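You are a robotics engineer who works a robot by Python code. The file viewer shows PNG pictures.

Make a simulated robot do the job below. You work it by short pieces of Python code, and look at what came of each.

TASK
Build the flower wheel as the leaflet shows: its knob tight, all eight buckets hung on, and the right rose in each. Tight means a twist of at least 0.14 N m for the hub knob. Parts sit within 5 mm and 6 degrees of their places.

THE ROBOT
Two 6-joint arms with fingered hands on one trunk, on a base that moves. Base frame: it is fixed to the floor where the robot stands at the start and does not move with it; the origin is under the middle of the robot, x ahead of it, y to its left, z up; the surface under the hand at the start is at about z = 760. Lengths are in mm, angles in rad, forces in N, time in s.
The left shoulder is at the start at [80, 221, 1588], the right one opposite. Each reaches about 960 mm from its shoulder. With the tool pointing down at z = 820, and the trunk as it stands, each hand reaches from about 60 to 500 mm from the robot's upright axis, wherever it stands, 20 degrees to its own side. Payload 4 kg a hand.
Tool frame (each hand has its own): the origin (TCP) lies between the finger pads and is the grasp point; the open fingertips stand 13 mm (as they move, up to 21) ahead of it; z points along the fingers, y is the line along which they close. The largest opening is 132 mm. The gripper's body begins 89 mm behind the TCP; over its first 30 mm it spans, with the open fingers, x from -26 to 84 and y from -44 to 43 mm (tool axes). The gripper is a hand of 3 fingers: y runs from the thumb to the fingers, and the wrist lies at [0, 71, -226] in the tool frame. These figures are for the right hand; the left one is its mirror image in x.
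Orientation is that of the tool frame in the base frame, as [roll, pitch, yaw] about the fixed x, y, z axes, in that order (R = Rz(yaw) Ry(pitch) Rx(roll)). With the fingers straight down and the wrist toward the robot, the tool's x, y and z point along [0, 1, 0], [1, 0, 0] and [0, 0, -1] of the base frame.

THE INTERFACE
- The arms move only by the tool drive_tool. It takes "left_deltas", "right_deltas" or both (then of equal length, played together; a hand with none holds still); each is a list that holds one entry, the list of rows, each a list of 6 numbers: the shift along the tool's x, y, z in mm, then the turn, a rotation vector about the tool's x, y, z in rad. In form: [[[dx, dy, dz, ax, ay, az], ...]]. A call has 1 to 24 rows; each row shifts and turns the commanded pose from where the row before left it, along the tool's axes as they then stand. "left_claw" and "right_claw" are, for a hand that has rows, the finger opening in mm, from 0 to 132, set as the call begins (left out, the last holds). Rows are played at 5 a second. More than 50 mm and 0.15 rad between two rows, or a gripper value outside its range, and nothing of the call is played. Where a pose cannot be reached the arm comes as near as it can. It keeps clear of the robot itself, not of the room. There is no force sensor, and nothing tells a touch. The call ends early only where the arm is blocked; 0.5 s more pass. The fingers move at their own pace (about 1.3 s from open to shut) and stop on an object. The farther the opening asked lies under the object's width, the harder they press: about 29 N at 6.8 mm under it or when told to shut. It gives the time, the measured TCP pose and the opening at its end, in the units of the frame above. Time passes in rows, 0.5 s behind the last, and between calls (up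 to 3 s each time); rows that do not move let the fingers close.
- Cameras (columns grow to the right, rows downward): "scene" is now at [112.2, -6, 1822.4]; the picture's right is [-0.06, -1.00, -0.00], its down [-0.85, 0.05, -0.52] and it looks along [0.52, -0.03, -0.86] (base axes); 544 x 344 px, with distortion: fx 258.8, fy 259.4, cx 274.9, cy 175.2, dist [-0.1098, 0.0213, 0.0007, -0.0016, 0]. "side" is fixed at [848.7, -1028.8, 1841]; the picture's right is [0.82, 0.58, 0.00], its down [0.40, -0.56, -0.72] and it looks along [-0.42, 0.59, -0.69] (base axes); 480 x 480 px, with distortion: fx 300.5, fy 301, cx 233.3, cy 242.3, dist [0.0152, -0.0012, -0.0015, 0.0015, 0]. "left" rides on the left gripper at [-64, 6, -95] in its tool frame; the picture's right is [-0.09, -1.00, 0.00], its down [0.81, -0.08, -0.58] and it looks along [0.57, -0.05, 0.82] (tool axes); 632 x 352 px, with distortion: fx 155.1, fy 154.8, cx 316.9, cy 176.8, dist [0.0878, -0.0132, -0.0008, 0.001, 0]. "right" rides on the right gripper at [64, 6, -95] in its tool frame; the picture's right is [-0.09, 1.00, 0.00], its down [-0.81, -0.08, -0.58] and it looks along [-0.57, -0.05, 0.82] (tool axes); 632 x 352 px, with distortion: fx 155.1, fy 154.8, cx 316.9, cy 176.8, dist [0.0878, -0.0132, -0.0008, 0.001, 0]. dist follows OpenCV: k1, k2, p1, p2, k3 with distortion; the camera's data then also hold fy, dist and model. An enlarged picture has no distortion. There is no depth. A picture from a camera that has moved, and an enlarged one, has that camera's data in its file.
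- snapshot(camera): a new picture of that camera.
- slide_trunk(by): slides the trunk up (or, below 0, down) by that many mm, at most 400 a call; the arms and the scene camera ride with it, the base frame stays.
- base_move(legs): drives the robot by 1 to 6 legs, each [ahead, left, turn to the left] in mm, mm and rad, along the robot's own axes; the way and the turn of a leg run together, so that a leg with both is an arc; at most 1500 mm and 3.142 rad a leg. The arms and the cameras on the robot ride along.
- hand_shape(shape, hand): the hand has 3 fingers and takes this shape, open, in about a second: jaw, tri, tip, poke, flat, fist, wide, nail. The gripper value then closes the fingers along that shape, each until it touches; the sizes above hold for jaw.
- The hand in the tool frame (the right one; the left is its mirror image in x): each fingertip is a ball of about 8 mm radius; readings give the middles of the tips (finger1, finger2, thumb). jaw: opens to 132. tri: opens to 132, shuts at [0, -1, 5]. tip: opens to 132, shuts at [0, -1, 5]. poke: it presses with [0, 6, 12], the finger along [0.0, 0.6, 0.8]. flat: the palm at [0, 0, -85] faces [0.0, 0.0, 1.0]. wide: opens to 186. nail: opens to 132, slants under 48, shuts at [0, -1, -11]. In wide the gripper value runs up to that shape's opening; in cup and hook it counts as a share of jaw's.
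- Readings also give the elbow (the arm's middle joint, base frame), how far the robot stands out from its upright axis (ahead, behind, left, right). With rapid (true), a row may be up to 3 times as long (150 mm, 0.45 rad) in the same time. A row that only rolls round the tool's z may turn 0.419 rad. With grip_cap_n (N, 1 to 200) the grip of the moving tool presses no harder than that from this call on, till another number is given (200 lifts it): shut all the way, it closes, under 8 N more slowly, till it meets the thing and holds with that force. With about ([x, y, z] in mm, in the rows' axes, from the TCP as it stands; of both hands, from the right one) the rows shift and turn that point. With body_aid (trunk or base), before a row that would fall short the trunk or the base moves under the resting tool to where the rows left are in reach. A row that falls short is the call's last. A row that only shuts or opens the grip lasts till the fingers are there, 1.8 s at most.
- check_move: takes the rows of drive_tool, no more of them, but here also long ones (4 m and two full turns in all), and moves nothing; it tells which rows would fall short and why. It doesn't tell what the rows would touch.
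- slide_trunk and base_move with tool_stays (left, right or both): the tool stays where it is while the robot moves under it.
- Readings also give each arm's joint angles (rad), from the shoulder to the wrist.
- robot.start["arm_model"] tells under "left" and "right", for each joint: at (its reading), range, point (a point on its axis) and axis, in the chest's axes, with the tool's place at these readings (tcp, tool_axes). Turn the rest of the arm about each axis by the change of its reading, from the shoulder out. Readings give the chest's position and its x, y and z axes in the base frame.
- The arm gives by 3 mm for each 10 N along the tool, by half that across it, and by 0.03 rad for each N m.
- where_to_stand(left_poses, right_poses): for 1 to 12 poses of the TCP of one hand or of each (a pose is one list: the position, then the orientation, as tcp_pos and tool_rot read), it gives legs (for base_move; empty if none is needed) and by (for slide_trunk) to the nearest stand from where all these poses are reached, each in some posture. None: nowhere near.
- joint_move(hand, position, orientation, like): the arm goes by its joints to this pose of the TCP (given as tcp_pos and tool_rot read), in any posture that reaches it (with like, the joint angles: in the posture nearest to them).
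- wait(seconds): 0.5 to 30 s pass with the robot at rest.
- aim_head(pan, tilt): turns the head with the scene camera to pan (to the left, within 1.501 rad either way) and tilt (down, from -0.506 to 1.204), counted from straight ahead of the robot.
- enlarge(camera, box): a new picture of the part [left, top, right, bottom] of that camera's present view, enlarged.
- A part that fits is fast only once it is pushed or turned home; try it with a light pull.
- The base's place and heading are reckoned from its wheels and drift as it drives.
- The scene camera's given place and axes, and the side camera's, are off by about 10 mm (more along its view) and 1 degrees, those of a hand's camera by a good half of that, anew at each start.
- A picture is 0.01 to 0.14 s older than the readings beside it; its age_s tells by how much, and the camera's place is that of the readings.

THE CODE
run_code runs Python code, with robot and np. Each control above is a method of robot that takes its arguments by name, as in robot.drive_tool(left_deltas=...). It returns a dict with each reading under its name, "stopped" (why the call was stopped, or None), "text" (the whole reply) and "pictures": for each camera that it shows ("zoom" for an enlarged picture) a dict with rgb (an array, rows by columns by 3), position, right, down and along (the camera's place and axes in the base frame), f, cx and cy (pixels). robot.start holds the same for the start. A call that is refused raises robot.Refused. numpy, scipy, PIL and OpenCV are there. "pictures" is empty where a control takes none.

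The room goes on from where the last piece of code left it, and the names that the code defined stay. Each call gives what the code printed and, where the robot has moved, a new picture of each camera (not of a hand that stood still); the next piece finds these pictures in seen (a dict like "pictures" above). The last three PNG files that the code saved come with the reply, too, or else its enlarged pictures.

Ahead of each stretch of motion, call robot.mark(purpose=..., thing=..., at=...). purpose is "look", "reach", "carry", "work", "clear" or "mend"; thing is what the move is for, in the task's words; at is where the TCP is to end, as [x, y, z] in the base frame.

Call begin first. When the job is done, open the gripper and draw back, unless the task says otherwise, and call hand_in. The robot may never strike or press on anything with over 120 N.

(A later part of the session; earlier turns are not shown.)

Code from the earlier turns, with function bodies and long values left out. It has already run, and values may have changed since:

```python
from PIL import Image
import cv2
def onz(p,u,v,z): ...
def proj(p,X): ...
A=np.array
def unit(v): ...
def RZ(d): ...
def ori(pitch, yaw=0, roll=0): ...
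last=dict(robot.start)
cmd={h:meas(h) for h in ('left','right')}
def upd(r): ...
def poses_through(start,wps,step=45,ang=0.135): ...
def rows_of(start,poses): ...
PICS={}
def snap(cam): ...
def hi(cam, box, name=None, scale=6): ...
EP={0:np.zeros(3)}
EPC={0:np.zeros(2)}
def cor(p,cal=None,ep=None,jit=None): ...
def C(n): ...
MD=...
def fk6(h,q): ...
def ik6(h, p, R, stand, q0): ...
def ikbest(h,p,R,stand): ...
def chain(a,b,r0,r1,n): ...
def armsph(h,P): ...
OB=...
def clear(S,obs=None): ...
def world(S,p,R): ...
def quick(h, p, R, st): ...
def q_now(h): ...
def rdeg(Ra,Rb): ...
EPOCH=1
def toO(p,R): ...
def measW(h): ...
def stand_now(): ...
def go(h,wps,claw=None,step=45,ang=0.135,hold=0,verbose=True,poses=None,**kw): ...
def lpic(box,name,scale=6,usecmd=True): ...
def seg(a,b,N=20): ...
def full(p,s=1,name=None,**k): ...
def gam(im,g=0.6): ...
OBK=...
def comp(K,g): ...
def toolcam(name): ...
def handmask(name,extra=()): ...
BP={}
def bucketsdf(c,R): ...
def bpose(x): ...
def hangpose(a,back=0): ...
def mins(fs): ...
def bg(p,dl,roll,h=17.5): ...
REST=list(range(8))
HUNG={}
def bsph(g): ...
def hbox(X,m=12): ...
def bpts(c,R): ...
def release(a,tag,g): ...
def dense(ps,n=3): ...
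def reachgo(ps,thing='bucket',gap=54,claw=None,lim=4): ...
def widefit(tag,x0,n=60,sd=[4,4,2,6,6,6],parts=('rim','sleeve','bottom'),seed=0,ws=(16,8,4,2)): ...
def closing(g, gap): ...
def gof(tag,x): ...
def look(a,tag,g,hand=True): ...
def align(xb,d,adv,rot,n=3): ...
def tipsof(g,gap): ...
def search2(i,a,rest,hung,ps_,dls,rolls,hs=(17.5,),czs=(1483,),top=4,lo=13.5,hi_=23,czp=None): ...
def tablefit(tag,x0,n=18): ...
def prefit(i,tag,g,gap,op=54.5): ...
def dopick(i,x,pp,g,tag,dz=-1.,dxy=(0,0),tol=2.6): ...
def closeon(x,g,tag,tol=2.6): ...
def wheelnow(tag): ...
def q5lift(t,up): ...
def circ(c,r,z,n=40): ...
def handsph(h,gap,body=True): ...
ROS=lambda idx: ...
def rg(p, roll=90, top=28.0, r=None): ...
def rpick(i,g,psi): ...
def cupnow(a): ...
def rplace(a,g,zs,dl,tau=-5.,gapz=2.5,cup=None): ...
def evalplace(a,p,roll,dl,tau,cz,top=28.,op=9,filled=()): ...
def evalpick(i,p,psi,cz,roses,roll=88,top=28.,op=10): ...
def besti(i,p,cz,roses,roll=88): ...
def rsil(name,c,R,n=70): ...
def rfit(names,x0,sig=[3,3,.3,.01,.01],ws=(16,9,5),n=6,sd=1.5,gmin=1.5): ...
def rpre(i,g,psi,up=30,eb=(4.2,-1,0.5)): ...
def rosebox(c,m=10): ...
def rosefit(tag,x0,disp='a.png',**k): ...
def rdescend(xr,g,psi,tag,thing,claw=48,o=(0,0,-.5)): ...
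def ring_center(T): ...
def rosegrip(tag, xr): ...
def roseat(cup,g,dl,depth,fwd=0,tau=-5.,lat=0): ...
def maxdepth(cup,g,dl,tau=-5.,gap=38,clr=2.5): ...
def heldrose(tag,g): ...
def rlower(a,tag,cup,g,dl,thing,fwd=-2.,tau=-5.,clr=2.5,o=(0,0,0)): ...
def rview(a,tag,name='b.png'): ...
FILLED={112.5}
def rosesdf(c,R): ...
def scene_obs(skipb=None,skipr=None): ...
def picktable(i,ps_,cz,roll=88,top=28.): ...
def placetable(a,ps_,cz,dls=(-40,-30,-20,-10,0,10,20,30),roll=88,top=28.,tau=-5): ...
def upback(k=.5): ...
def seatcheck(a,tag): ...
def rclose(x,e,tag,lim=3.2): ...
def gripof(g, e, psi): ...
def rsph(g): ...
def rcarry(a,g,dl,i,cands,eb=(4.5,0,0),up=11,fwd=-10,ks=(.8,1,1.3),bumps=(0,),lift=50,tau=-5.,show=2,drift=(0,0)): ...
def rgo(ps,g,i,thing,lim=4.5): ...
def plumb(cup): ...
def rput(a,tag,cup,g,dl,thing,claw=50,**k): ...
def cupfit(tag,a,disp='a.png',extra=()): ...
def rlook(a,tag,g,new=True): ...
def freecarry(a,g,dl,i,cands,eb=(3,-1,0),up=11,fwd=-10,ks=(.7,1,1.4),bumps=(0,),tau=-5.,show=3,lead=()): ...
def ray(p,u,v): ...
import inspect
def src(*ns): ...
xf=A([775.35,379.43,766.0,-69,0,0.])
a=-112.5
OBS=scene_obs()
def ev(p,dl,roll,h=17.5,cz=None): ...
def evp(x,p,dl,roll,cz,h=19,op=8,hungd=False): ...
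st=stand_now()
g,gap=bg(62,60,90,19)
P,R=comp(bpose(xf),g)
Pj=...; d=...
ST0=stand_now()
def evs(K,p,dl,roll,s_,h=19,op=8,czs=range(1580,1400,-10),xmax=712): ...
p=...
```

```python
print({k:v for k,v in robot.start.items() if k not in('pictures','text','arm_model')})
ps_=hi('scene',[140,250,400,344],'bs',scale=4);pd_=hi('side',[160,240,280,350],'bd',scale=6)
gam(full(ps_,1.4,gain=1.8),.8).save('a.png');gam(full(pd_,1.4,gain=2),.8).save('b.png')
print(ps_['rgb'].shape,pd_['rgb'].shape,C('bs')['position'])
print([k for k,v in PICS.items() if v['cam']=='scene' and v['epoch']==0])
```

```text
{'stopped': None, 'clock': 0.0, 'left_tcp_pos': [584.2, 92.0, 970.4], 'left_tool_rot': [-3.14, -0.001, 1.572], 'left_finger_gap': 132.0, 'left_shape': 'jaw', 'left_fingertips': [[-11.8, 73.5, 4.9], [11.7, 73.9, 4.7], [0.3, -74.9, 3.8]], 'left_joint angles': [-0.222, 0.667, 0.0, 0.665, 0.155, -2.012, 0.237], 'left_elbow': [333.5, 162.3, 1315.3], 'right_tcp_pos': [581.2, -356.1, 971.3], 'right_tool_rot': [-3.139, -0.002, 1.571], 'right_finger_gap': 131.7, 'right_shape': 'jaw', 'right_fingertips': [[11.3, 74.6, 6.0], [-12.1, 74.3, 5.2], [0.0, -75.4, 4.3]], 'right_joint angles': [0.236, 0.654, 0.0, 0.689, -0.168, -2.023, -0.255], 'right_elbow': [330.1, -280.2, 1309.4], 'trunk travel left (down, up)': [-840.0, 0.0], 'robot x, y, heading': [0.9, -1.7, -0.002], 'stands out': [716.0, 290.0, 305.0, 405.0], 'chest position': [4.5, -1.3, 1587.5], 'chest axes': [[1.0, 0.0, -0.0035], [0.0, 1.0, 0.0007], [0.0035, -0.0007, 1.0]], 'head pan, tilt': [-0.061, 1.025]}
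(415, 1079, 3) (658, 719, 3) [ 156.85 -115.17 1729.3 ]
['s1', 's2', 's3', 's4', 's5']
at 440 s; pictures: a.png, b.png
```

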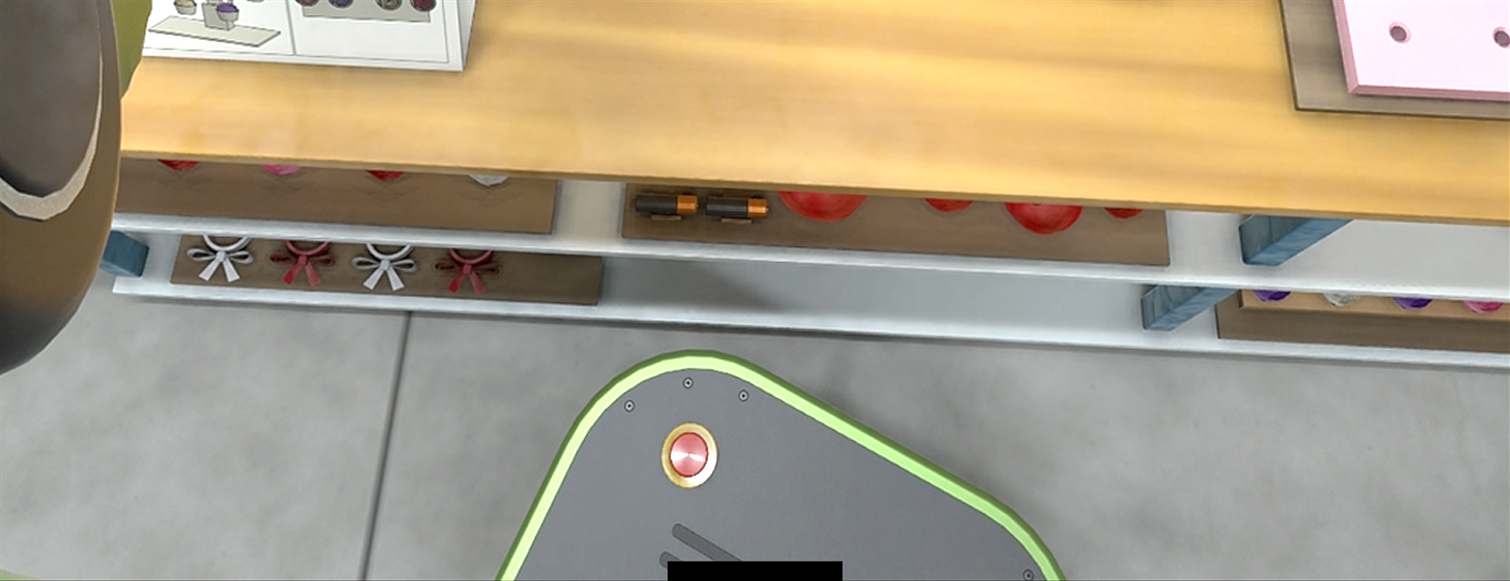

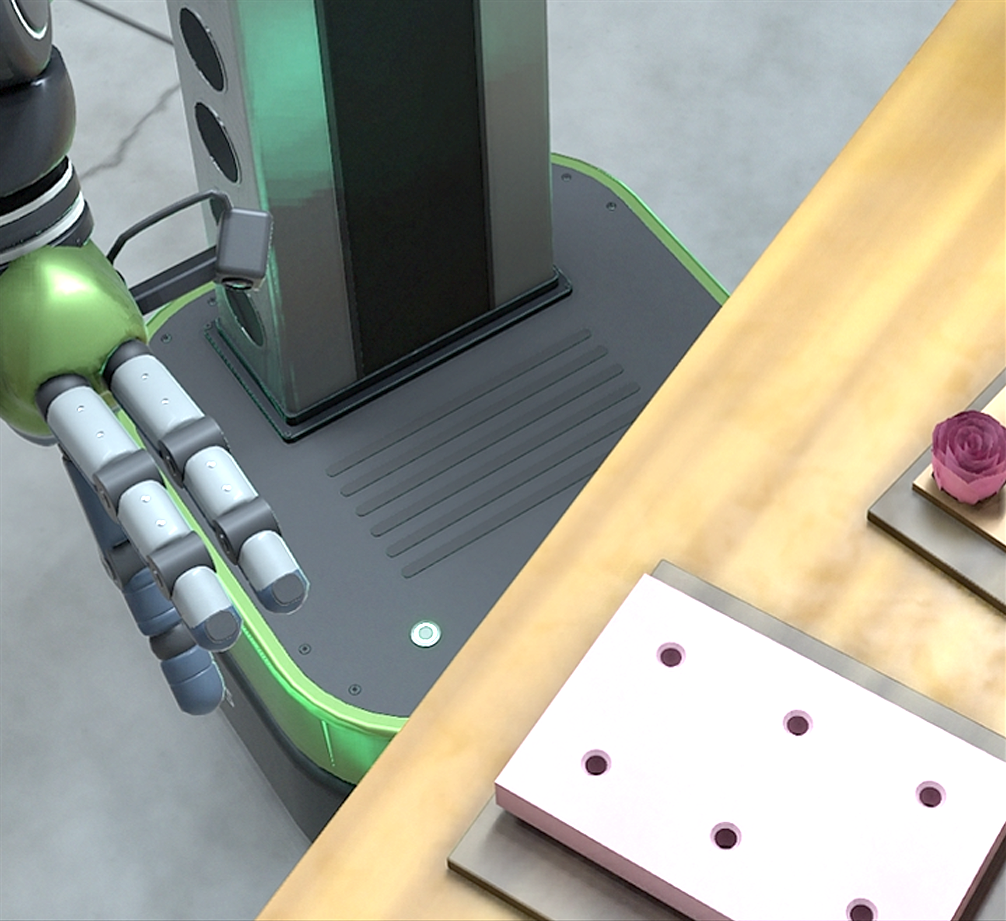

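```python
cs,cd=C('bs'),C('bd');Z=RZ(ST0[3]);b0=A([46.3,-112.7,0])
for z in(220,260,300,340):
    print(z,'screw scene',(Z.T@(onz(cs,1028/1.4,575/1.4,z)-b0))[:2].round(),'side',(Z.T@(onz(cd,355/1.4,689/1.4,z)-b0))[:2].round(),(Z.T@(onz(cd,305/1.4,649/1.4,z)-b0))[:2].round())
out=[(497,578),(545,475),(575,418),(610,380),(650,357),(695,349),(740,358),(800,388),(900,443),(1010,508),(1045,545)]
for z in(260,300):
    print(z,[(Z.T@(onz(cs,u/1.4,v/1.4,z)-b0))[:2].round().tolist() for u,v in out]);print([onz(cs,u/1.4,v/1.4,z)[:2].round().tolist() for u,v in out[3:8]])
print('table edge',[onz(cs,u/1.4,v/1.4,759).round() for u,v in((130,151),(700,178),(1500,218))])
for z in(380,420,460,500): print('shelf1',[onz(cs,u/1.4,v/1.4,z).round() for u,v in((115,225),(700,257),(1500,294))])
for z in(100,150,200,250): print('shelf2',[onz(cs,u/1.4,v/1.4,z).round() for u,v in((113,292),(700,323),(1500,356))])
for z in(380,420,460,500): print('leg on shelf 1',onz(cs,1242/1.4,226/1.4,z).round(),onz(cs,1250/1.4,264/1.4,z).round())
for z in(100,150,200,250): print('leg on shelf 2',onz(cs,1143/1.4,297/1.4,z).round(),onz(cs,1149/1.4,329/1.4,z).round())
```

```text
220 screw scene [ 201. -166.] side [ 140. -192.] [  90. -205.]
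260 screw scene [ 198. -161.] side [ 162. -202.] [ 114. -215.]
300 screw scene [ 196. -156.] side [ 185. -212.] [ 138. -224.]
340 screw scene [ 193. -150.] side [ 208. -222.] [ 162. -234.]
260 [[3.0, 235.0], [83.0, 237.0], [131.0, 236.0], [169.0, 223.0], [201.0, 200.0], [224.0, 167.0], [235.0, 127.0], [238.0, 69.0], [238.0, -28.0], [236.0, -131.0], [224.0, -166.0]]
[[281.0, 40.0], [303.0, 7.0], [313.0, -32.0], [311.0, -73.0], [293.0, -128.0]]
300 [[6.0, 230.0], [83.0, 232.0], [130.0, 230.0], [168.0, 218.0], [198.0, 195.0], [221.0, 163.0], [232.0, 125.0], [234.0, 68.0], [234.0, -26.0], [232.0, -126.0], [221.0, -161.0]]
[[278.0, 36.0], [299.0, 4.0], [309.0, -34.0], [307.0, -74.0], [289.0, -128.0]]
table edge [array([331., 312., 759.]), array([355., -50., 759.]), array([ 387., -549.,  759.])]
shelf1 [array([340., 470., 380.]), array([370., -33., 380.]), array([ 415., -708.,  380.])]
shelf1 [array([334., 452., 420.]), array([363., -35., 420.]), array([ 408., -690.,  420.])]
shelf1 [array([329., 435., 460.]), array([357., -38., 460.]), array([ 400., -673.,  460.])]
shelf1 [array([323., 418., 500.]), array([351., -40., 500.]), array([ 392., -655.,  500.])]
shelf2 [array([317., 570., 100.]), array([354., -24., 100.]), array([ 412., -821.,  100.])]
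shelf2 [array([312., 549., 150.]), array([348., -27., 150.]), array([ 404., -799.,  150.])]
shelf2 [array([307., 528., 200.]), array([342., -30., 200.]), array([ 396., -778.,  200.])]
shelf2 [array([302., 507., 250.]), array([336., -33., 250.]), array([ 388., -756.,  250.])]
leg on shelf 1 [ 445. -494.  380.] [ 416. -499.  380.]
leg on shelf 1 [ 437. -483.  420.] [ 408. -488.  420.]
leg on shelf 1 [ 428. -472.  460.] [ 400. -476.  460.]
leg on shelf 1 [ 419. -461.  500.] [ 393. -465.  500.]
leg on shelf 2 [ 426. -468.  100.] [ 398. -473.  100.]
leg on shelf 2 [ 418. -457.  150.] [ 390. -462.  150.]
leg on shelf 2 [ 410. -446.  200.] [ 383. -451.  200.]
leg on shelf 2 [ 401. -436.  250.] [ 375. -440.  250.]
at 440 s; pictures: none, as the robot has not moved
```

```python
EDG=3.7
def standat(y0,hd,gap=40):
    r=np.radians(hd-EDG);ext=125*(abs(np.cos(r))+abs(np.sin(r)))+110
    return (352-.065*y0-(ext+gap)/np.cos(np.radians(EDG))+2.5*np.cos(np.radians(hd)),y0+2.5*np.sin(np.radians(hd)),0,hd)
print(standat(-113,-19.8))
for y0,hd in((200,-70),(260,-78),(260,-86.3),(330,-86.3)):
    s_=standat(y0,hd);print('stand',A(s_).round(),'shoulder',(A(s_[:3])+RZ(hd)@[74.5,221,0])[:2].round())
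    for p in(62,66):
        print('  pick',p,evs(bpose(xf),p,55,90,s_))
        print('  turned',p,evs(bpose([765,390,770,-33,0,0]),p,55,90,s_))
        print('  regr',p,evs(bpose([765,390,766,-33,0,0]),p,20,90,s_))
        print('  hang',evs(hangpose(a,0),p,20,90,s_));print('  hangb',evs(hangpose(a,26),p,20,90,s_))
```

```text
(np.float64(46.56420154076049), np.float64(-113.84684480061323), 0, -19.8)
stand [ 34. 198.   0. -70.] shoulder [267. 203.]
  pick 62 (1560, {'leaflet': 4, 'plate': 5, 'h-67.5': 9, 'h-157.5': 8}, [1.56, 0.32, 0.64, -1.1, -0.4, -1.05])
  turned 62 (1550, {'leaflet': 18, 'plate': 7, 'h-67.5': 9}, [1.42, 0.37, 0.6, -1.02, -0.96, -0.59])
  regr 62 (1570, {'leaflet': 4, 'plate': 5, 'h-157.5': 7}, [1.58, 0.34, 0.57, -1.21, -0.37, -0.93])
  hang (1580, {'leaflet': 47, 'wheel': 12, 'plate': 14, 'h-157.5': 14, 'h67.5': 7}, [1.42, 0.3, 0.78, -0.97, -1.01, -0.7])
  hangb (1580, {'leaflet': 28}, [1.43, 0.2, 0.92, -0.95, -1.03, -0.74])
  pick 66 (1560, {'leaflet': 16, 'plate': 6, 'h-67.5': 8, 'h-157.5': 5}, [1.54, 0.35, 0.62, -1.03, -0.46, -1.15])
  turned 66 (1550, {'leaflet': 29, 'plate': 8, 'h-67.5': 9, 'h67.5': 15}, [1.42, 0.42, 0.56, -0.97, -0.99, -0.66])
  regr 66 (1570, {'leaflet': 17, 'plate': 6, 'h-157.5': 3}, [1.57, 0.36, 0.56, -1.11, -0.43, -1.06])
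  hang (1580, {'leaflet': 55, 'wheel': 11, 'plate': 14, 'h-157.5': 12, 'h67.5': -6}, [1.43, 0.34, 0.75, -0.92, -1.05, -0.77])
  hangb (1580, {'leaflet': 41}, [1.44, 0.24, 0.9, -0.9, -1.07, -0.82])
stand [ 43. 258.   0. -78.] shoulder [275. 231.]
  pick 62 (1570, {'leaflet': 6, 'plate': 5, 'h-67.5': 9, 'h-157.5': 8}, [1.64, 0.29, 0.65, -1.16, -0.43, -0.95])
  turned 62 (1560, {'leaflet': 22, 'plate': 7, 'h-67.5': 9}, [1.5, 0.36, 0.59, -1.02, -0.99, -0.53])
  regr 62 (1580, {'leaflet': 6, 'plate': 5, 'h-157.5': 7}, [1.67, 0.3, 0.58, -1.26, -0.4, -0.84])
  hang (1580, {'leaflet': 44, 'wheel': 12, 'plate': 14, 'h-157.5': 14, 'h67.5': 7}, [1.5, 0.25, 0.85, -0.95, -1.07, -0.68])
  hangb (1580, {'leaflet': 27}, [1.51, 0.16, 0.97, -0.93, -1.08, -0.72])
  pick 66 (1570, {'leaflet': 17, 'plate': 6, 'h-67.5': 8, 'h-157.5': 5}, [1.62, 0.32, 0.63, -1.07, -0.49, -1.06])
  turned 66 (1560, {'leaflet': 32, 'plate': 8, 'h-67.5': 9, 'h67.5': 15}, [1.5, 0.4, 0.55, -0.97, -1.01, -0.61])
  regr 66 (1580, {'leaflet': 19, 'plate': 6, 'h-157.5': 3}, [1.65, 0.33, 0.57, -1.16, -0.46, -0.97])
  hang (1580, {'leaflet': 51, 'wheel': 11, 'plate': 14, 'h-157.5': 12, 'h67.5': -6}, [1.51, 0.29, 0.82, -0.9, -1.1, -0.76])
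  hangb (1580, {'leaflet': 39}, [1.52, 0.19, 0.96, -0.89, -1.12, -0.8])
stand [ 60. 258.   0. -86.] shoulder [285. 197.]
  pick 62 None
  turned 62 (1560, {'leaflet': 20, 'plate': 7, 'h-67.5': 9}, [1.72, 0.34, 0.63, -1.04, -0.94, -0.58])
  regr 62 None
  hang (1580, {'leaflet': 43, 'wheel': 12, 'plate': 14, 'h-157.5': 14, 'h67.5': 7}, [1.73, 0.24, 0.87, -0.96, -1.01, -0.74])
  hangb (1580, {'leaflet': 27}, [1.74, 0.15, 0.99, -0.94, -1.02, -0.78])
  pick 66 (1570, {'leaflet': 19, 'plate': 6, 'h-67.5': 8, 'h-157.5': 5}, [1.85, 0.32, 0.63, -1.06, -0.43, -1.14])
  turned 66 (1560, {'leaflet': 30, 'plate': 8, 'h-67.5': 9, 'h67.5': 15}, [1.73, 0.37, 0.59, -0.98, -0.97, -0.66])
  regr 66 None
  hang (1580, {'leaflet': 50, 'wheel': 11, 'plate': 14, 'h-157.5': 12, 'h67.5': -6}, [1.73, 0.27, 0.85, -0.91, -1.05, -0.82])
  hangb (1580, {'leaflet': 39}, [1.75, 0.18, 0.97, -0.89, -1.07, -0.86])
stand [ 55. 328.   0. -86.] shoulder [280. 267.]
  pick 62 (1580, {'leaflet': 9, 'plate': 5, 'h-67.5': 9, 'h-157.5': 8}, [1.69, 0.27, 0.64, -1.21, -0.48, -0.82])
  turned 62 (1570, {'leaflet': 29, 'plate': 7, 'h-67.5': 9}, [1.56, 0.36, 0.55, -1.02, -1.03, -0.44])
  regr 62 (1580, {'leaflet': 1, 'plate': 5, 'h-157.5': 7}, [1.72, 0.24, 0.69, -1.18, -0.48, -0.87])
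  hang (1580, {'leaflet': 42, 'wheel': 12, 'plate': 14, 'h-157.5': 14, 'h67.5': 7}, [1.56, 0.22, 0.9, -0.93, -1.14, -0.64])
  hangb (1580, {'leaflet': 26}, [1.56, 0.13, 1.01, -0.92, -1.16, -0.67])
  pick 66 (1580, {'leaflet': 20, 'plate': 6, 'h-67.5': 8, 'h-157.5': 5}, [1.68, 0.3, 0.62, -1.12, -0.54, -0.94])
  turned 66 (1560, {'leaflet': 27, 'plate': 8, 'h-67.5': 9, 'h67.5': 15}, [1.57, 0.35, 0.63, -0.93, -1.09, -0.59])
  regr 66 (1580, {'leaflet': 13, 'plate': 6, 'h-157.5': 3}, [1.71, 0.26, 0.68, -1.09, -0.54, -0.98])
  hang (1580, {'leaflet': 48, 'wheel': 11, 'plate': 14, 'h-157.5': 12, 'h67.5': -6}, [1.57, 0.25, 0.87, -0.88, -1.17, -0.72])
  hangb (1580, {'leaflet': 37}, [1.57, 0.16, 1.0, -0.87, -1.19, -0.75])
at 440 s; pictures: none, as the robot has not moved
```

```python
st=stand_now();P,R=cmd['left'];q,e,Pj=ik6('left',P,R,st,q_now('left'));u=unit(Pj[4]-Pj[1]);D0=np.linalg.norm(Pj[4]-Pj[1]);print(D0,q,q_now('left'))
for D in(710,713,715,717,719,721,724):
    t=robot.check_move(left_deltas=[rows_of(cmd['left'],[(P+u*(D-D0),R)])])['text'];print(D,ik6('left',P+u*(D-D0),R,st,q_now('left'))[0][2].round(2),t[:260].replace('\n',' | '))
# forearm thickness in the side picture
q=q_now('left');a_,B,Pj,X=fk6('left',q);Pj=Pj@RZ(st[3]).T+A(st[:3])
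pd_=hi('side',[290,140,400,215],'fa',scale=6);c=C('fa');L=[]
for s in armsph('left',Pj)[6:]:
    d=s[:3]-c['position'];uu=unit(np.cross(d,[.3,.5,.8]));v=unit(np.cross(d,uu));L.append(A([s[:3]+s[3]*(uu*np.cos(t)+v*np.sin(t)) for t in np.linspace(0,6.28,30)]))
L.append(seg(A([527,542,1024.]),A([554,122,1023.]),20))
gam(full(pd_,2,gain=1.6,lines=L),.8).save('a.png')
```

```text
685.1043565409741 [ 0.79  0.47  0.85 -0.8  -0.93 -1.1 ] [ 0.79  0.48  0.84 -0.8  -0.93 -1.09]
710 0.56 every row is in reach | left fingertips at the last pose, as now bent (base frame): [[774.0, 371.0, 834.0], [794.0, 379.0, 845.0], [760.0, 436.0, 838.0]]
713 0.51 every row is in reach | left fingertips at the last pose, as now bent (base frame): [[776.0, 372.0, 832.0], [796.0, 380.0, 843.0], [762.0, 437.0, 836.0]]
715 0.47 every row is in reach | left fingertips at the last pose, as now bent (base frame): [[777.0, 373.0, 831.0], [797.0, 381.0, 842.0], [764.0, 437.0, 835.0]]
717 0.42 every row is in reach | left fingertips at the last pose, as now bent (base frame): [[779.0, 373.0, 830.0], [799.0, 381.0, 841.0], [765.0, 438.0, 834.0]]
719 0.36 every row is in reach | left fingertips at the last pose, as now bent (base frame): [[780.0, 374.0, 828.0], [800.0, 382.0, 839.0], [766.0, 439.0, 832.0]]
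721 0.24 every row is in reach | left fingertips at the last pose, as now bent (base frame): [[782.0, 375.0, 827.0], [801.0, 383.0, 838.0], [768.0, 439.0, 831.0]]
724 0.28 left hand would fall short: row 1 (row 1: the arm is stretched; short by 5.0 mm and 0.0 rad; the last pose is in reach with the trunk moved by -100.0 mm; with body_aid the robot looks for a place from which the rows are in reach) | left fingertips at the last po
at 440 s; pictures: scene, side, a.png
```

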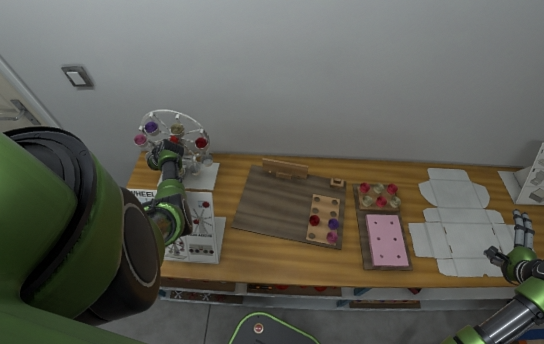

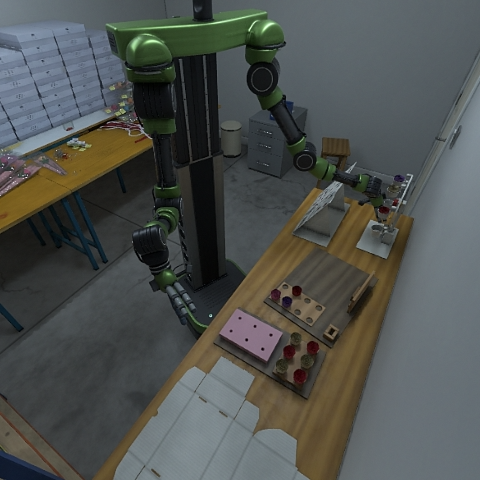

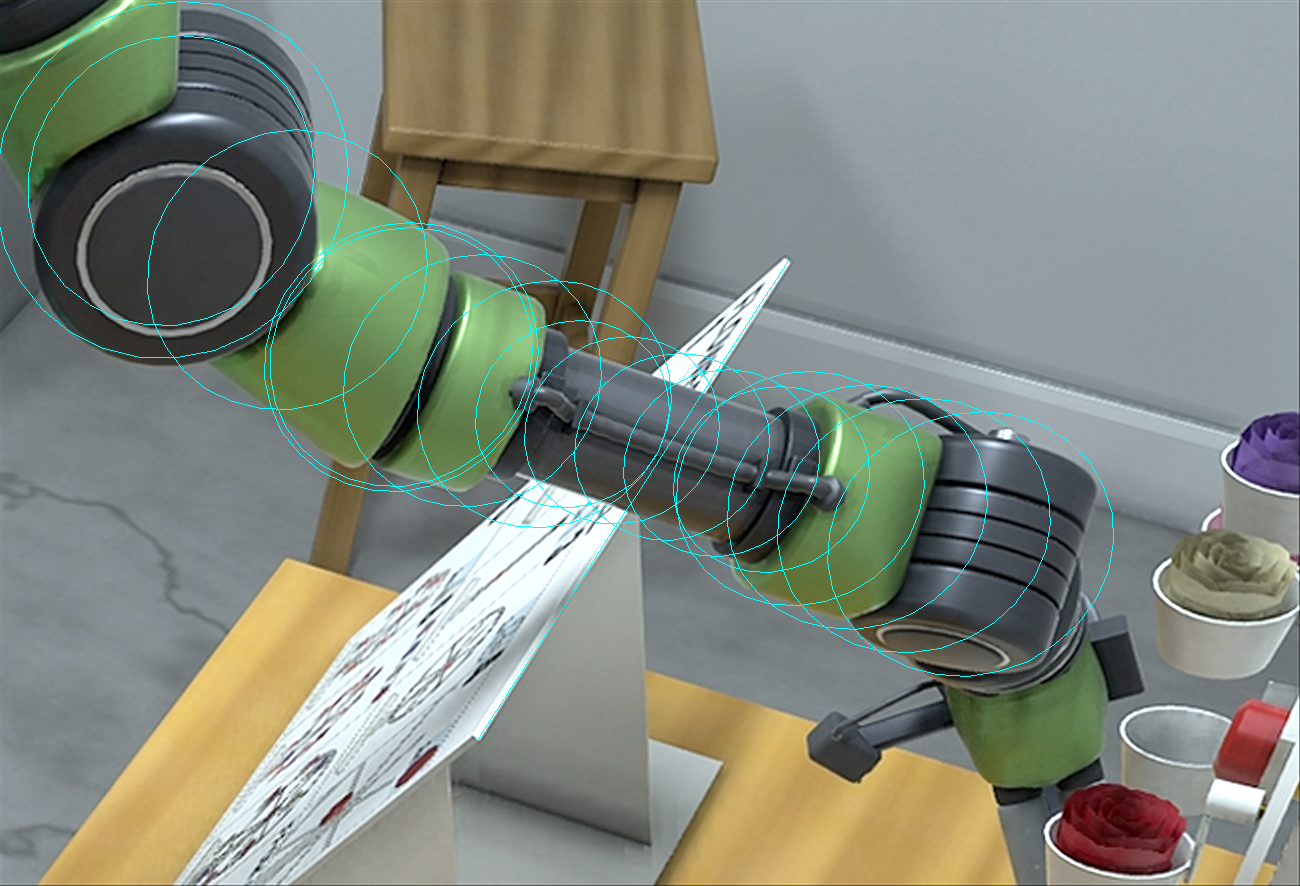

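```python
def armsph2(h,P):
    u=P[4]-P[3];f=lambda t:P[3]+u*t/232.
    return A(chain(P[1],P[2],55,55,6)+[np.r_[P[2],64]]+chain(P[2],P[3],52,48,3)+chain(f(0),f(35),46,43,3)+chain(f(60),f(135),26,26,9)+[np.r_[f(143),32]]+chain(f(170),f(232),42,50,4))
ob2=dict(OBS);ob2.pop('hung');[ob2.pop(k) for k in('rack','holder','buckets','roses','wall')]
ob2.update({'h%g'%k:mins([bucketsdf(*v)]+([rosesdf(*v)] if k in FILLED else [])) for k,v in HUNG.items() if k!=112.5 or 1})
def slsdf(c,Rb):
    def f(X):
        Y=(X-c)@Rb;d=np.c_[np.hypot(Y[:,1],Y[:,2]-54.2)-6.5,np.abs(Y[:,0]-33.5)-8.5];return np.linalg.norm(np.maximum(d,0),axis=1)+np.minimum(d.max(1),0)
    return f
def pcl(P,R,cz,gap,held=None,extra={},q0=None):
    st=(ST0[0],ST0[1],cz,ST0[3]);q,e,Pj=ik6('left',P,R,st,q_now('left') if q0 is None else q0)
    S=np.vstack([armsph2('left',Pj),world(handsph('left',gap),P,R)]);cl=clear(S,{**ob2,**extra})
    if held is not None: cl.update({'H'+k:v for k,v in clear(world(held,P,R),ob2).items()})
    return cl,np.linalg.norm(Pj[4]-Pj[1]),e,q
def czfor(P,R,D=717):
    sh=A(ST0[:3])+RZ(ST0[3])@[74.5,221,0];w=P+R@[0,71,-226.];st=(ST0[0],ST0[1],1400,ST0[3]);q,e,Pj=ik6('left',P,R,st,q_now('left'));w=Pj[4];sh=Pj[1]
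    return w[2]+np.sqrt(D*D-np.sum((w-sh)[:2]**2))
c,Rb=bpose(xf);EX={'sl':slsdf(c,Rb)};res=[]
for p in(62,65,68,71,74):
    for dl in(48,52,56,60,64,68):
        for roll in(80,90,100):
            g,gap=bg(p,dl,roll,19.5);T=tipsof(g,gap)
            g,gap=bg(p,dl,roll,round(19.5+25.0-T.max(),1));P,R=comp((c,Rb),g);cz=czfor(P,R);cl,D,e,q=pcl(P,R,cz,gap+8,extra=EX)
            s=min([v/{'leaflet':2.,'plate':.7,'sl':.6}.get(k,1) for k,v in cl.items()]);res.append((s,p,dl,roll,round(cz),{k:round(v) for k,v in cl.items() if v<22},tipsof(g,gap).round(0),q.round(2)))
res.sort(key=lambda t:-t[0])
for r in res[:14]: print('%.1f'%r[0],*r[1:])
```

```text
6.0 68 60 100 1468 {'leaflet': 17, 'wheel': 20, 'plate': 8, 'h-67.5': 7, 'h-157.5': 6, 'sl': 10} [16. 24. 25.] [ 0.84  0.65  0.42 -0.81 -0.38 -1.6 ]
5.9 65 56 90 1465 {'leaflet': 14, 'plate': 8, 'h-67.5': 7, 'h-157.5': 6, 'sl': 6} [15. 25. 21.] [ 0.85  0.65  0.42 -0.73 -0.4  -1.56]
5.5 65 60 90 1465 {'leaflet': 15, 'plate': 8, 'h-67.5': 6, 'h-157.5': 9, 'sl': 3} [15. 25. 21.] [ 0.84  0.65  0.42 -0.81 -0.45 -1.43]
5.2 65 64 100 1472 {'leaflet': 10, 'plate': 7, 'h-67.5': 5, 'h-157.5': 12, 'sl': 9} [14. 24. 25.] [ 0.84  0.63  0.42 -0.95 -0.38 -1.39]
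4.5 68 64 100 1468 {'leaflet': 18, 'wheel': 21, 'plate': 8, 'h-67.5': 5, 'h-157.5': 9, 'sl': 8} [16. 24. 25.] [ 0.83  0.65  0.42 -0.88 -0.43 -1.48]
4.5 65 60 100 1472 {'leaflet': 9, 'plate': 7, 'h-67.5': 8, 'h-157.5': 8, 'sl': 11} [14. 24. 25.] [ 0.85  0.63  0.42 -0.86 -0.32 -1.53]
4.4 71 60 100 1463 {'wheel': 17, 'plate': 9, 'h-67.5': 6, 'h-157.5': 4, 'sl': 9} [17. 24. 25.] [ 0.83  0.67  0.42 -0.77 -0.44 -1.67]
3.9 71 64 100 1462 {'wheel': 18, 'plate': 9, 'h-67.5': 4, 'h-157.5': 7, 'sl': 6} [17. 24. 25.] [ 0.82  0.67  0.42 -0.84 -0.49 -1.55]
3.9 68 56 90 1461 {'leaflet': 21, 'wheel': 21, 'plate': 9, 'h-67.5': 7, 'h-157.5': 4, 'sl': 5} [16. 25. 21.] [ 0.84  0.67  0.42 -0.72 -0.46 -1.6 ]
3.9 68 60 90 1460 {'wheel': 22, 'plate': 9, 'h-67.5': 5, 'h-157.5': 7, 'sl': 2} [16. 25. 21.] [ 0.83  0.67  0.42 -0.78 -0.51 -1.49]
3.8 65 56 100 1470 {'leaflet': 8, 'plate': 7, 'h-67.5': 10, 'h-157.5': 5, 'sl': 13} [14. 24. 25.] [ 0.87  0.64  0.42 -0.72 -0.27 -1.72]
3.7 74 60 100 1456 {'wheel': 13, 'plate': 10, 'h-67.5': 5, 'h-157.5': 4, 'sl': 8} [18. 24. 25.] [ 0.82  0.69  0.42 -0.75 -0.5  -1.72]
3.6 62 60 90 1468 {'leaflet': 7, 'plate': 7, 'h-67.5': 7, 'h-157.5': 12, 'sl': 4} [14. 25. 20.] [ 0.85  0.64  0.42 -0.85 -0.4  -1.37]
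3.5 65 68 100 1472 {'leaflet': 12, 'plate': 7, 'h-67.5': 4, 'h-157.5': 15, 'sl': 6} [14. 24. 25.] [ 0.82  0.63  0.42 -1.   -0.44 -1.28]
at 440 s; pictures: none, as the robot has not moved
```

```python
p1,d1,r1=66,58,94
g,gap=bg(p1,d1,r1,19.5);g1,gap1=bg(p1,d1,r1,round(19.5+24.5-tipsof(g,gap).max(),1));print(gap1,tipsof(g1,gap1))
PG,RG=comp((c,Rb),g1);CZ=1465;print(PG,czfor(PG,RG))
EXb={'sl':slsdf(c,Rb),'own':bucketsdf(c,Rb),'rose':rosesdf(c,Rb)}
fmt=lambda cl,m=16:{k:round(v) for k,v in cl.items() if v<m}
f_=unit(A([RG[0,2],RG[1,2],0]))
for sl in(66,55):
    d=f_*np.cos(np.radians(sl))-A([0,0,np.sin(np.radians(sl))]);print('slope',sl)
    for u in(0,8,16,24,32,40,50):
        cl,D,e,q=pcl(PG-u*d,RG,CZ,54,extra=EXb);print(u,round(D),fmt(cl))
d=RG[:,2]
for up in(10,20,34):
    cl,D,e,q=pcl(PG-26*d+[0,0,up],RG,CZ+up,54,extra=EXb);print('up',up,round(D),fmt(cl))
print('out by trunk')
for up in(0,10,20,34,50):
    cl,D,e,q=pcl(PG+[0,0,up],RG,CZ+up,gap1,held=bsph(g1));print('up',up,round(D),fmt(cl))
print(measW('left')[0],PG-26*d+[0,0,34])
```

```text
45.25037037793082 [14.75 24.49 22.3 ]
[776.41 380.11 791.06] 1466.2241798061937
slope 66
0 716 {'leaflet': 13, 'plate': 8, 'h-67.5': 7, 'h-157.5': 6, 'sl': 8, 'own': 1, 'rose': 6}
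8 710 {'leaflet': 8, 'plate': 15, 'h-67.5': 8, 'h-157.5': 6, 'sl': 6, 'own': 1, 'rose': 7}
16 703 {'leaflet': 7, 'h-67.5': 9, 'h-157.5': 5, 'sl': 5, 'own': 2, 'rose': 6}
24 696 {'leaflet': 7, 'h-67.5': 10, 'h-157.5': 3, 'sl': 4, 'own': 4, 'rose': 7}
32 690 {'leaflet': 7, 'h-67.5': 11, 'h-157.5': 0, 'sl': 5, 'own': 5, 'rose': 11}
40 683 {'leaflet': 9, 'h-67.5': 13, 'h-157.5': -4, 'sl': 9, 'own': 9, 'rose': 16}
50 675 {'leaflet': 12, 'h-157.5': -8, 'sl': 16, 'own': 16}
slope 55
0 716 {'leaflet': 13, 'plate': 8, 'h-67.5': 7, 'h-157.5': 6, 'sl': 8, 'own': 1, 'rose': 6}
8 709 {'leaflet': 7, 'plate': 14, 'h-67.5': 8, 'h-157.5': 6, 'sl': 8, 'own': 2, 'rose': 6}
16 702 {'leaflet': 4, 'h-67.5': 10, 'h-157.5': 7, 'sl': 8, 'own': 4, 'rose': 6}
24 696 {'leaflet': 3, 'h-67.5': 12, 'h-157.5': 5, 'sl': 8, 'own': 7, 'rose': 6}
32 689 {'leaflet': 3, 'h-67.5': 14, 'h-157.5': 2, 'sl': 10, 'own': 10, 'rose': 9}
40 682 {'leaflet': 4, 'h-67.5': 16, 'h-157.5': -1, 'sl': 14, 'own': 14, 'rose': 14}
50 673 {'leaflet': 4, 'h-157.5': -3}
up 10 695 {'h-67.5': 11, 'h-157.5': -3, 'sl': 3, 'own': 3, 'rose': 11}
up 20 695 {'h-67.5': 14, 'h-157.5': -8, 'sl': 8, 'own': 8}
up 34 695 {'h-157.5': -11}
out by trunk
up 0 716 {'leaflet': 13, 'plate': 8, 'h-67.5': 8, 'h-157.5': 6, 'Hplate': 1}
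up 10 716 {'h-67.5': 8, 'h-157.5': 5, 'Hplate': 8}
up 20 716 {'h-67.5': 9, 'h-157.5': 3, 'Hwheel': 16, 'Hplate': 8}
up 34 716 {'h-67.5': 11, 'h-157.5': 0, 'Hwheel': 10, 'Hplate': 8}
up 50 716 {'h-157.5': -4, 'Hwheel': 11, 'Hplate': 10}
[757.61 392.62 860.8 ] [766.02 382.13 848.81]
at 440 s; pictures: none, as the robot has not moved
```

```python
from scipy.optimize import minimize
Pt,Rt=toolcam('f1');print(Pt,Pt-cmd['left'][0],rdeg(Rt,cmd['left'][1]))
for dz in(0,-16,-33):
    cl,D,e,q=pcl(Pt+[0,0,dz],Rt,1499+dz,48,extra=EXb);print('ride',dz,round(D),fmt(cl,30))
cl,D,e,q=pcl(Pt,Rt,1466,48,extra=EXb);print('stay',round(D),fmt(cl,40))
WT={'leaflet':1.3,'plate':.7,'sl':.7,'own':.2,'rose':.5}
def score(cl,D,wt=WT,Dm=717.5): return min([v/wt.get(k,1) for k,v in cl.items()]+[(Dm-D)*3+8])
def bestat(z,x0,cz,gap,extra,held=None,wt=WT,lam=.02,ref=None):
    ref=x0 if ref is None else ref
    def f(v):
        cl,D,e,q=pcl(A([v[0],v[1],z]),ori(v[2],v[3],v[4]),cz,gap,held=held,extra=extra,q0=QG);return -min(score(cl,D,wt),12)+lam*np.sum((v-ref)**2)+e
    r=minimize(f,x0,method='Nelder-Mead',options=dict(maxfev=260,initial_simplex=np.vstack([x0,x0+np.eye(5)*3])));v=r.x
    cl,D,e,q=pcl(A([v[0],v[1],z]),ori(v[2],v[3],v[4]),cz,gap,held=held,extra=extra,q0=QG);print(z,v.round(1),round(D),fmt(cl));return v
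QG=pcl(PG,RG,1466,54)[3];v=A([PG[0],PG[1],p1,d1-69,r1]);KN=[]
for z in(799,807,816,826,838,850):
    v=bestat(z,v,1466,54,EXb,lam=.015);KN.append((z,v))
```

```text
[755.92 392.73 860.53] [ 4.67 -2.12 -0.34] [-0.11  0.02  0.13]
ride 0 688 {'wheel': 15, 'h-157.5': 14, 'h67.5': 18, 'sl': 25, 'own': 25}
ride -16 688 {'leaflet': 28, 'wheel': 18, 'plate': 25, 'h-67.5': 24, 'h-157.5': 18, 'h67.5': 23, 'sl': 15, 'own': 15, 'rose': 21}
ride -33 688 {'leaflet': 12, 'wheel': 23, 'plate': 19, 'h-67.5': 19, 'h-157.5': 23, 'h67.5': 27, 'sl': 4, 'own': 4, 'rose': 4}
stay 668 {'leaflet': 27, 'wheel': 15, 'plate': 36, 'post': 30, 'h-67.5': 32, 'h-157.5': 14, 'h67.5': 18, 'sl': 25, 'own': 25, 'rose': 37}
799 [769.9 381.4  67.4  -8.4  94.8] 709 {'leaflet': 10, 'plate': 16, 'h-67.5': 8, 'h-157.5': 8, 'sl': 8, 'own': 2, 'rose': 6}
807 [763.9 381.6  67.8  -7.3  92. ] 702 {'leaflet': 11, 'h-67.5': 9, 'h-157.5': 9, 'sl': 6, 'own': 4, 'rose': 6}
816 [750.5 383.4  69.7  -2.5  88.2] 693 {'leaflet': 16, 'h-67.5': 12, 'h-157.5': 12, 'sl': 8, 'own': 8, 'rose': 7}
826 [748.9 382.1  68.1  -0.6  86.5] 684 {'h-67.5': 13, 'h-157.5': 12, 'sl': 8, 'own': 8, 'rose': 15}
838 [747.8 381.5  67.2   0.   85.2] 675 {'h-157.5': 12, 'sl': 15, 'own': 15}
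850 [747.  380.7  66.3   1.5  84.6] 666 {'h-157.5': 12}
at 440 s; pictures: none, as the robot has not moved
```

```python
for p in(50,54,58,62):
    for dl in(8,14,20):
        g,gap=bg(p,dl,90,18.5);out=[]
        for back in(-3,26):
            P,R=comp(hangpose(a,back),g);cl,D,e,q=pcl(P,R,1499,gap+8*(back<0));out+=[round(D),fmt(cl,22)]
        print(p,dl,tipsof(g,gap).round(0),*out)
print([b[:4].round() for b in BP.values()] if isinstance(BP,dict) else A(BP)[:,:4].round(),REST)
p=hi('scene',[200,150,360,260],'bo',scale=4);c_=C('bo');X=A([715,10,767.4])
gam(full(p,1.6,gain=1.5,lines=[X+A([[26*np.cos(t),26*np.sin(t),0] for t in np.linspace(0,6.28,30)])]),.8).save('a.png')
```

```text
50 8 [10. 25. 18.] 697 {'leaflet': -5, 'wheel': 15, 'plate': 17, 'h-67.5': 18, 'h-157.5': 8} 679 {'leaflet': -30}
50 14 [10. 25. 18.] 700 {'leaflet': 2, 'wheel': 12, 'plate': 15, 'post': 20, 'h-67.5': 17, 'h-157.5': 13} 681 {'leaflet': -23}
50 20 [10. 25. 18.] 704 {'leaflet': 11, 'wheel': 10, 'plate': 12, 'post': 18, 'h-67.5': 15, 'h-157.5': 19} 685 {'leaflet': -14}
54 8 [11. 25. 18.] 699 {'leaflet': 9, 'wheel': 16, 'plate': 17, 'h-67.5': 19, 'h-157.5': 6} 680 {'leaflet': -16}
54 14 [11. 25. 18.] 701 {'leaflet': 16, 'wheel': 13, 'plate': 14, 'post': 21, 'h-67.5': 17, 'h-157.5': 11} 682 {'leaflet': -8}
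54 20 [11. 25. 18.] 706 {'wheel': 9, 'plate': 12, 'post': 19, 'h-67.5': 16, 'h-157.5': 17} 686 {'leaflet': -1}
58 8 [11. 24. 18.] 701 {'wheel': 16, 'plate': 17, 'h-67.5': 19, 'h-157.5': 4} 682 {'leaflet': -1}
58 14 [11. 24. 18.] 705 {'wheel': 13, 'plate': 14, 'post': 21, 'h-67.5': 18, 'h-157.5': 9} 685 {'leaflet': 6}
58 20 [11. 24. 18.] 709 {'wheel': 9, 'plate': 12, 'post': 19, 'h-67.5': 17, 'h-157.5': 14, 'h67.5': 18} 689 {'leaflet': 12}
62 8 [12. 23. 18.] 706 {'wheel': 16, 'plate': 17, 'h-67.5': 19, 'h-157.5': 1} 686 {'leaflet': 14}
62 14 [12. 23. 18.] 709 {'wheel': 12, 'plate': 14, 'post': 21, 'h-67.5': 18, 'h-157.5': 7, 'h67.5': 14} 689 {'leaflet': 19}
62 20 [12. 23. 18.] 714 {'wheel': 9, 'plate': 12, 'post': 19, 'h-67.5': 18, 'h-157.5': 12, 'h67.5': 4} 694 {}
[array([581.,  50., 768.,  -6.]), array([575., -16., 768.,  -6.]), array([559., -88., 768.,  -1.]), array([ 561., -151.,  768.,   -6.]), array([650., -23., 767.,  -6.]), array([643., -91., 767.,  -6.]), array([ 636., -159.,  767.,   -6.]), array([ 725., -121.,  767.,   81.])] []
at 440 s; pictures: a.png
```

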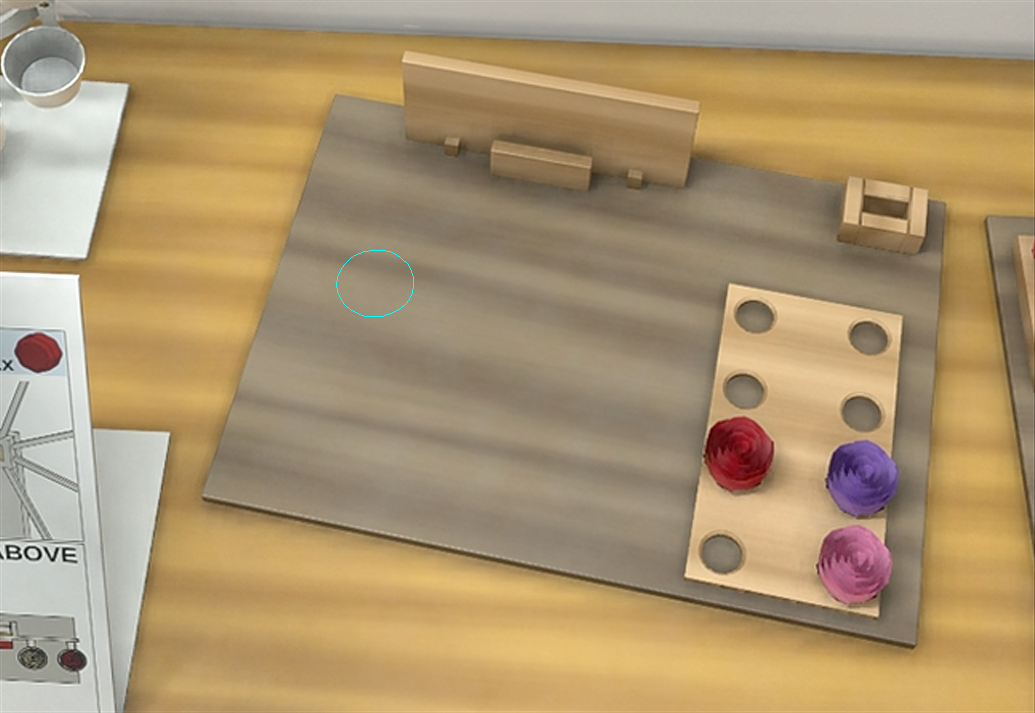

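```python
eb=Pt-cmd['left'][0];e0=measW('left')[0]-cmd['left'][0]
kn=[(A([751,387,846.]),ori(63,9,87)),(A([749.5,383,833.]),ori(66.5,2,87.5)),(A([752,382.3,821.]),ori(68,-3,89))]
for P,R in dense([(Pt,Rt)]+kn,2):
    cl,D,e,q=pcl(P,R,1466,54,extra=EXb);print(round(D),fmt(cl,20))
robot.mark(purpose='mend',thing='bucket',at=[float(v) for v in kn[-1][0]])
r=upd(robot.slide_trunk(by=-33.,tool_stays='left'));cmd['right']=(cmd['right'][0]+[0,0,-33],cmd['right'][1])
print(r['stopped'],r['chest position'],measW('left')[0]-cmd['left'][0],e0,rdeg(measW('left')[1],cmd['left'][1]))
print(robot.check_move(left_deltas=[[[0,0,0,0,0,0]]])['text'])
print((toO(*cmd['left'])[0]+A(last['left_fingertips'])@toO(*cmd['left'])[1].T).round(1))
```

```text
669 {'h-157.5': 14}
670 {'leaflet': 18, 'h-157.5': 14, 'sl': 16, 'own': 16}
674 {'leaflet': 17, 'h-67.5': 20, 'h-157.5': 13, 'sl': 12, 'own': 12}
678 {'leaflet': 16, 'h-67.5': 16, 'h-157.5': 11, 'sl': 10, 'own': 10}
682 {'leaflet': 14, 'h-67.5': 13, 'h-157.5': 9, 'sl': 8, 'own': 8, 'rose': 16}
687 {'leaflet': 13, 'h-67.5': 11, 'h-157.5': 10, 'sl': 8, 'own': 8, 'rose': 11}
None [49.2, -114.7, 1467.7] [ 6.05 -4.02 -1.07] [ 6.36 -2.22 -0.07] [-0.11 -0.03  0.13]
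every row is in reach
left fingertips at the last pose, as now bent (base frame): [[757.0, 362.0, 851.0], [777.0, 370.0, 862.0], [743.0, 427.0, 855.0]]
[[752.  365.8 852.1]
 [772.1 373.3 863.1]
 [737.6 430.2 855.9]]
at 442 s; pictures: scene, right, side
```

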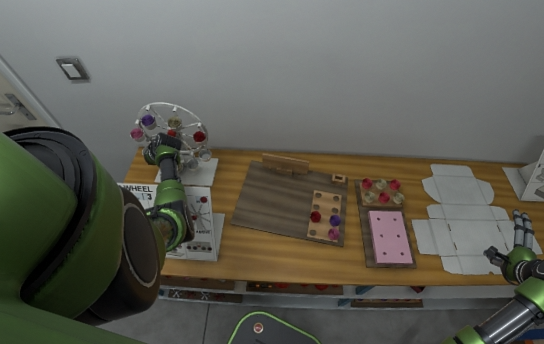

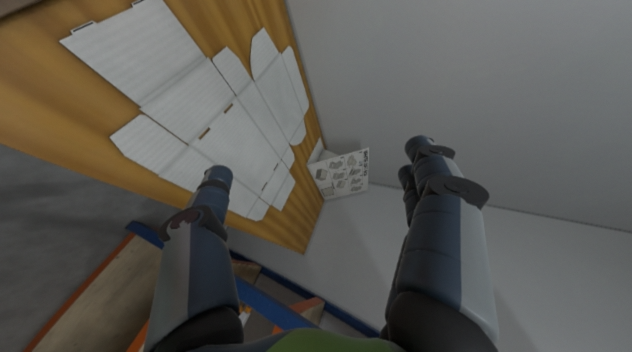

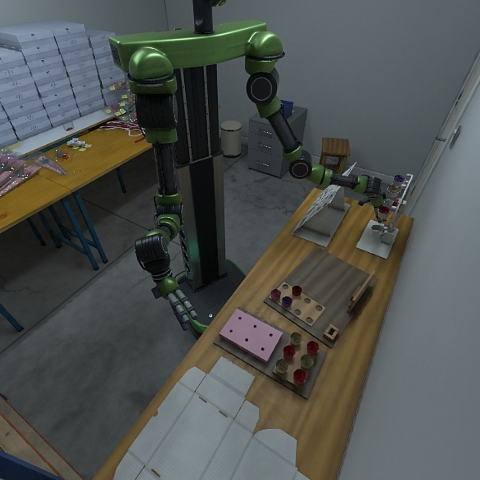

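```python
eb=A([4.7,-2.8,-.6]);ps=poses_through(cmd['left'],[(P-eb,R) for P,R in kn],step=20,ang=.135)
go('left',None,poses=ps,claw=54)
c,Rb=bpose(xf);lpic(hbox(bpts(c,Rb),10),'f2');handmask('f2')
def maskrose(tag,c,R,r=22.5):
    m=PICS[tag]['mask'].astype(np.uint8);X=c+A([[rr*np.cos(t),rr*np.sin(t),z] for t in np.linspace(0,6.28,24) for rr,z in((r,29),(r,38),(12,43))])@R.T
    cv2.fillConvexPoly(m,cv2.convexHull(proj(C(tag),X).astype(np.int32)),1);PICS[tag]['mask']=m>0
maskrose('f2',c,Rb,20)
x2,L=widefit('f2',xf,n=18,sd=[1.2,1.2,.8,1.5,.3,.3],parts=('rim','sleeve','bottom','wall'),ws=(12,6,3,2))
gam(full(PICS['f2'],1,gain=1.4,lines=[e for _,e in L]),.8).save('a.png');Pt,Rt=toolcam('f2');print('shift',(x2-xf).round(1),'tool',Pt,Pt-cmd['left'][0])
def armview(tag,name='b.png'):
    st=stand_now();Pj=fk6('left',q_now('left'))[2]@RZ(st[3]).T+A(st[:3]);p=hi('side',[315,160,405,235],tag,scale=6);gam(full(p,1.8,gain=1.6),.8).save(name)
    print('leaflet clearance now %.1f'%clear(armsph2('left',Pj),{'l':OB['leaflet']})['l'],'reach %.0f'%np.linalg.norm(Pj[4]-Pj[1]))
armview('fa2')
```

```text
left cmd [747.3 385.1 821.6] err [ 5.55 -4.75 -0.4 ] rot err [-0.18  0.23  0.  ] gap 53.3 t 443.2 chest z 1467.8
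[776.1  379.59 766.56 -68.35   0.07  -0.15] [95, 94, 94, 94, 94, 94, 94, 93]
shift [ 0.8  0.2  0.6  0.7  0.1 -0.1] tool [751.95 381.78 821.54] [ 4.65 -3.32 -0.06]
leaflet clearance now 15.3 reach 685
at 443 s; pictures: scene, left, side, a.png, b.png
```

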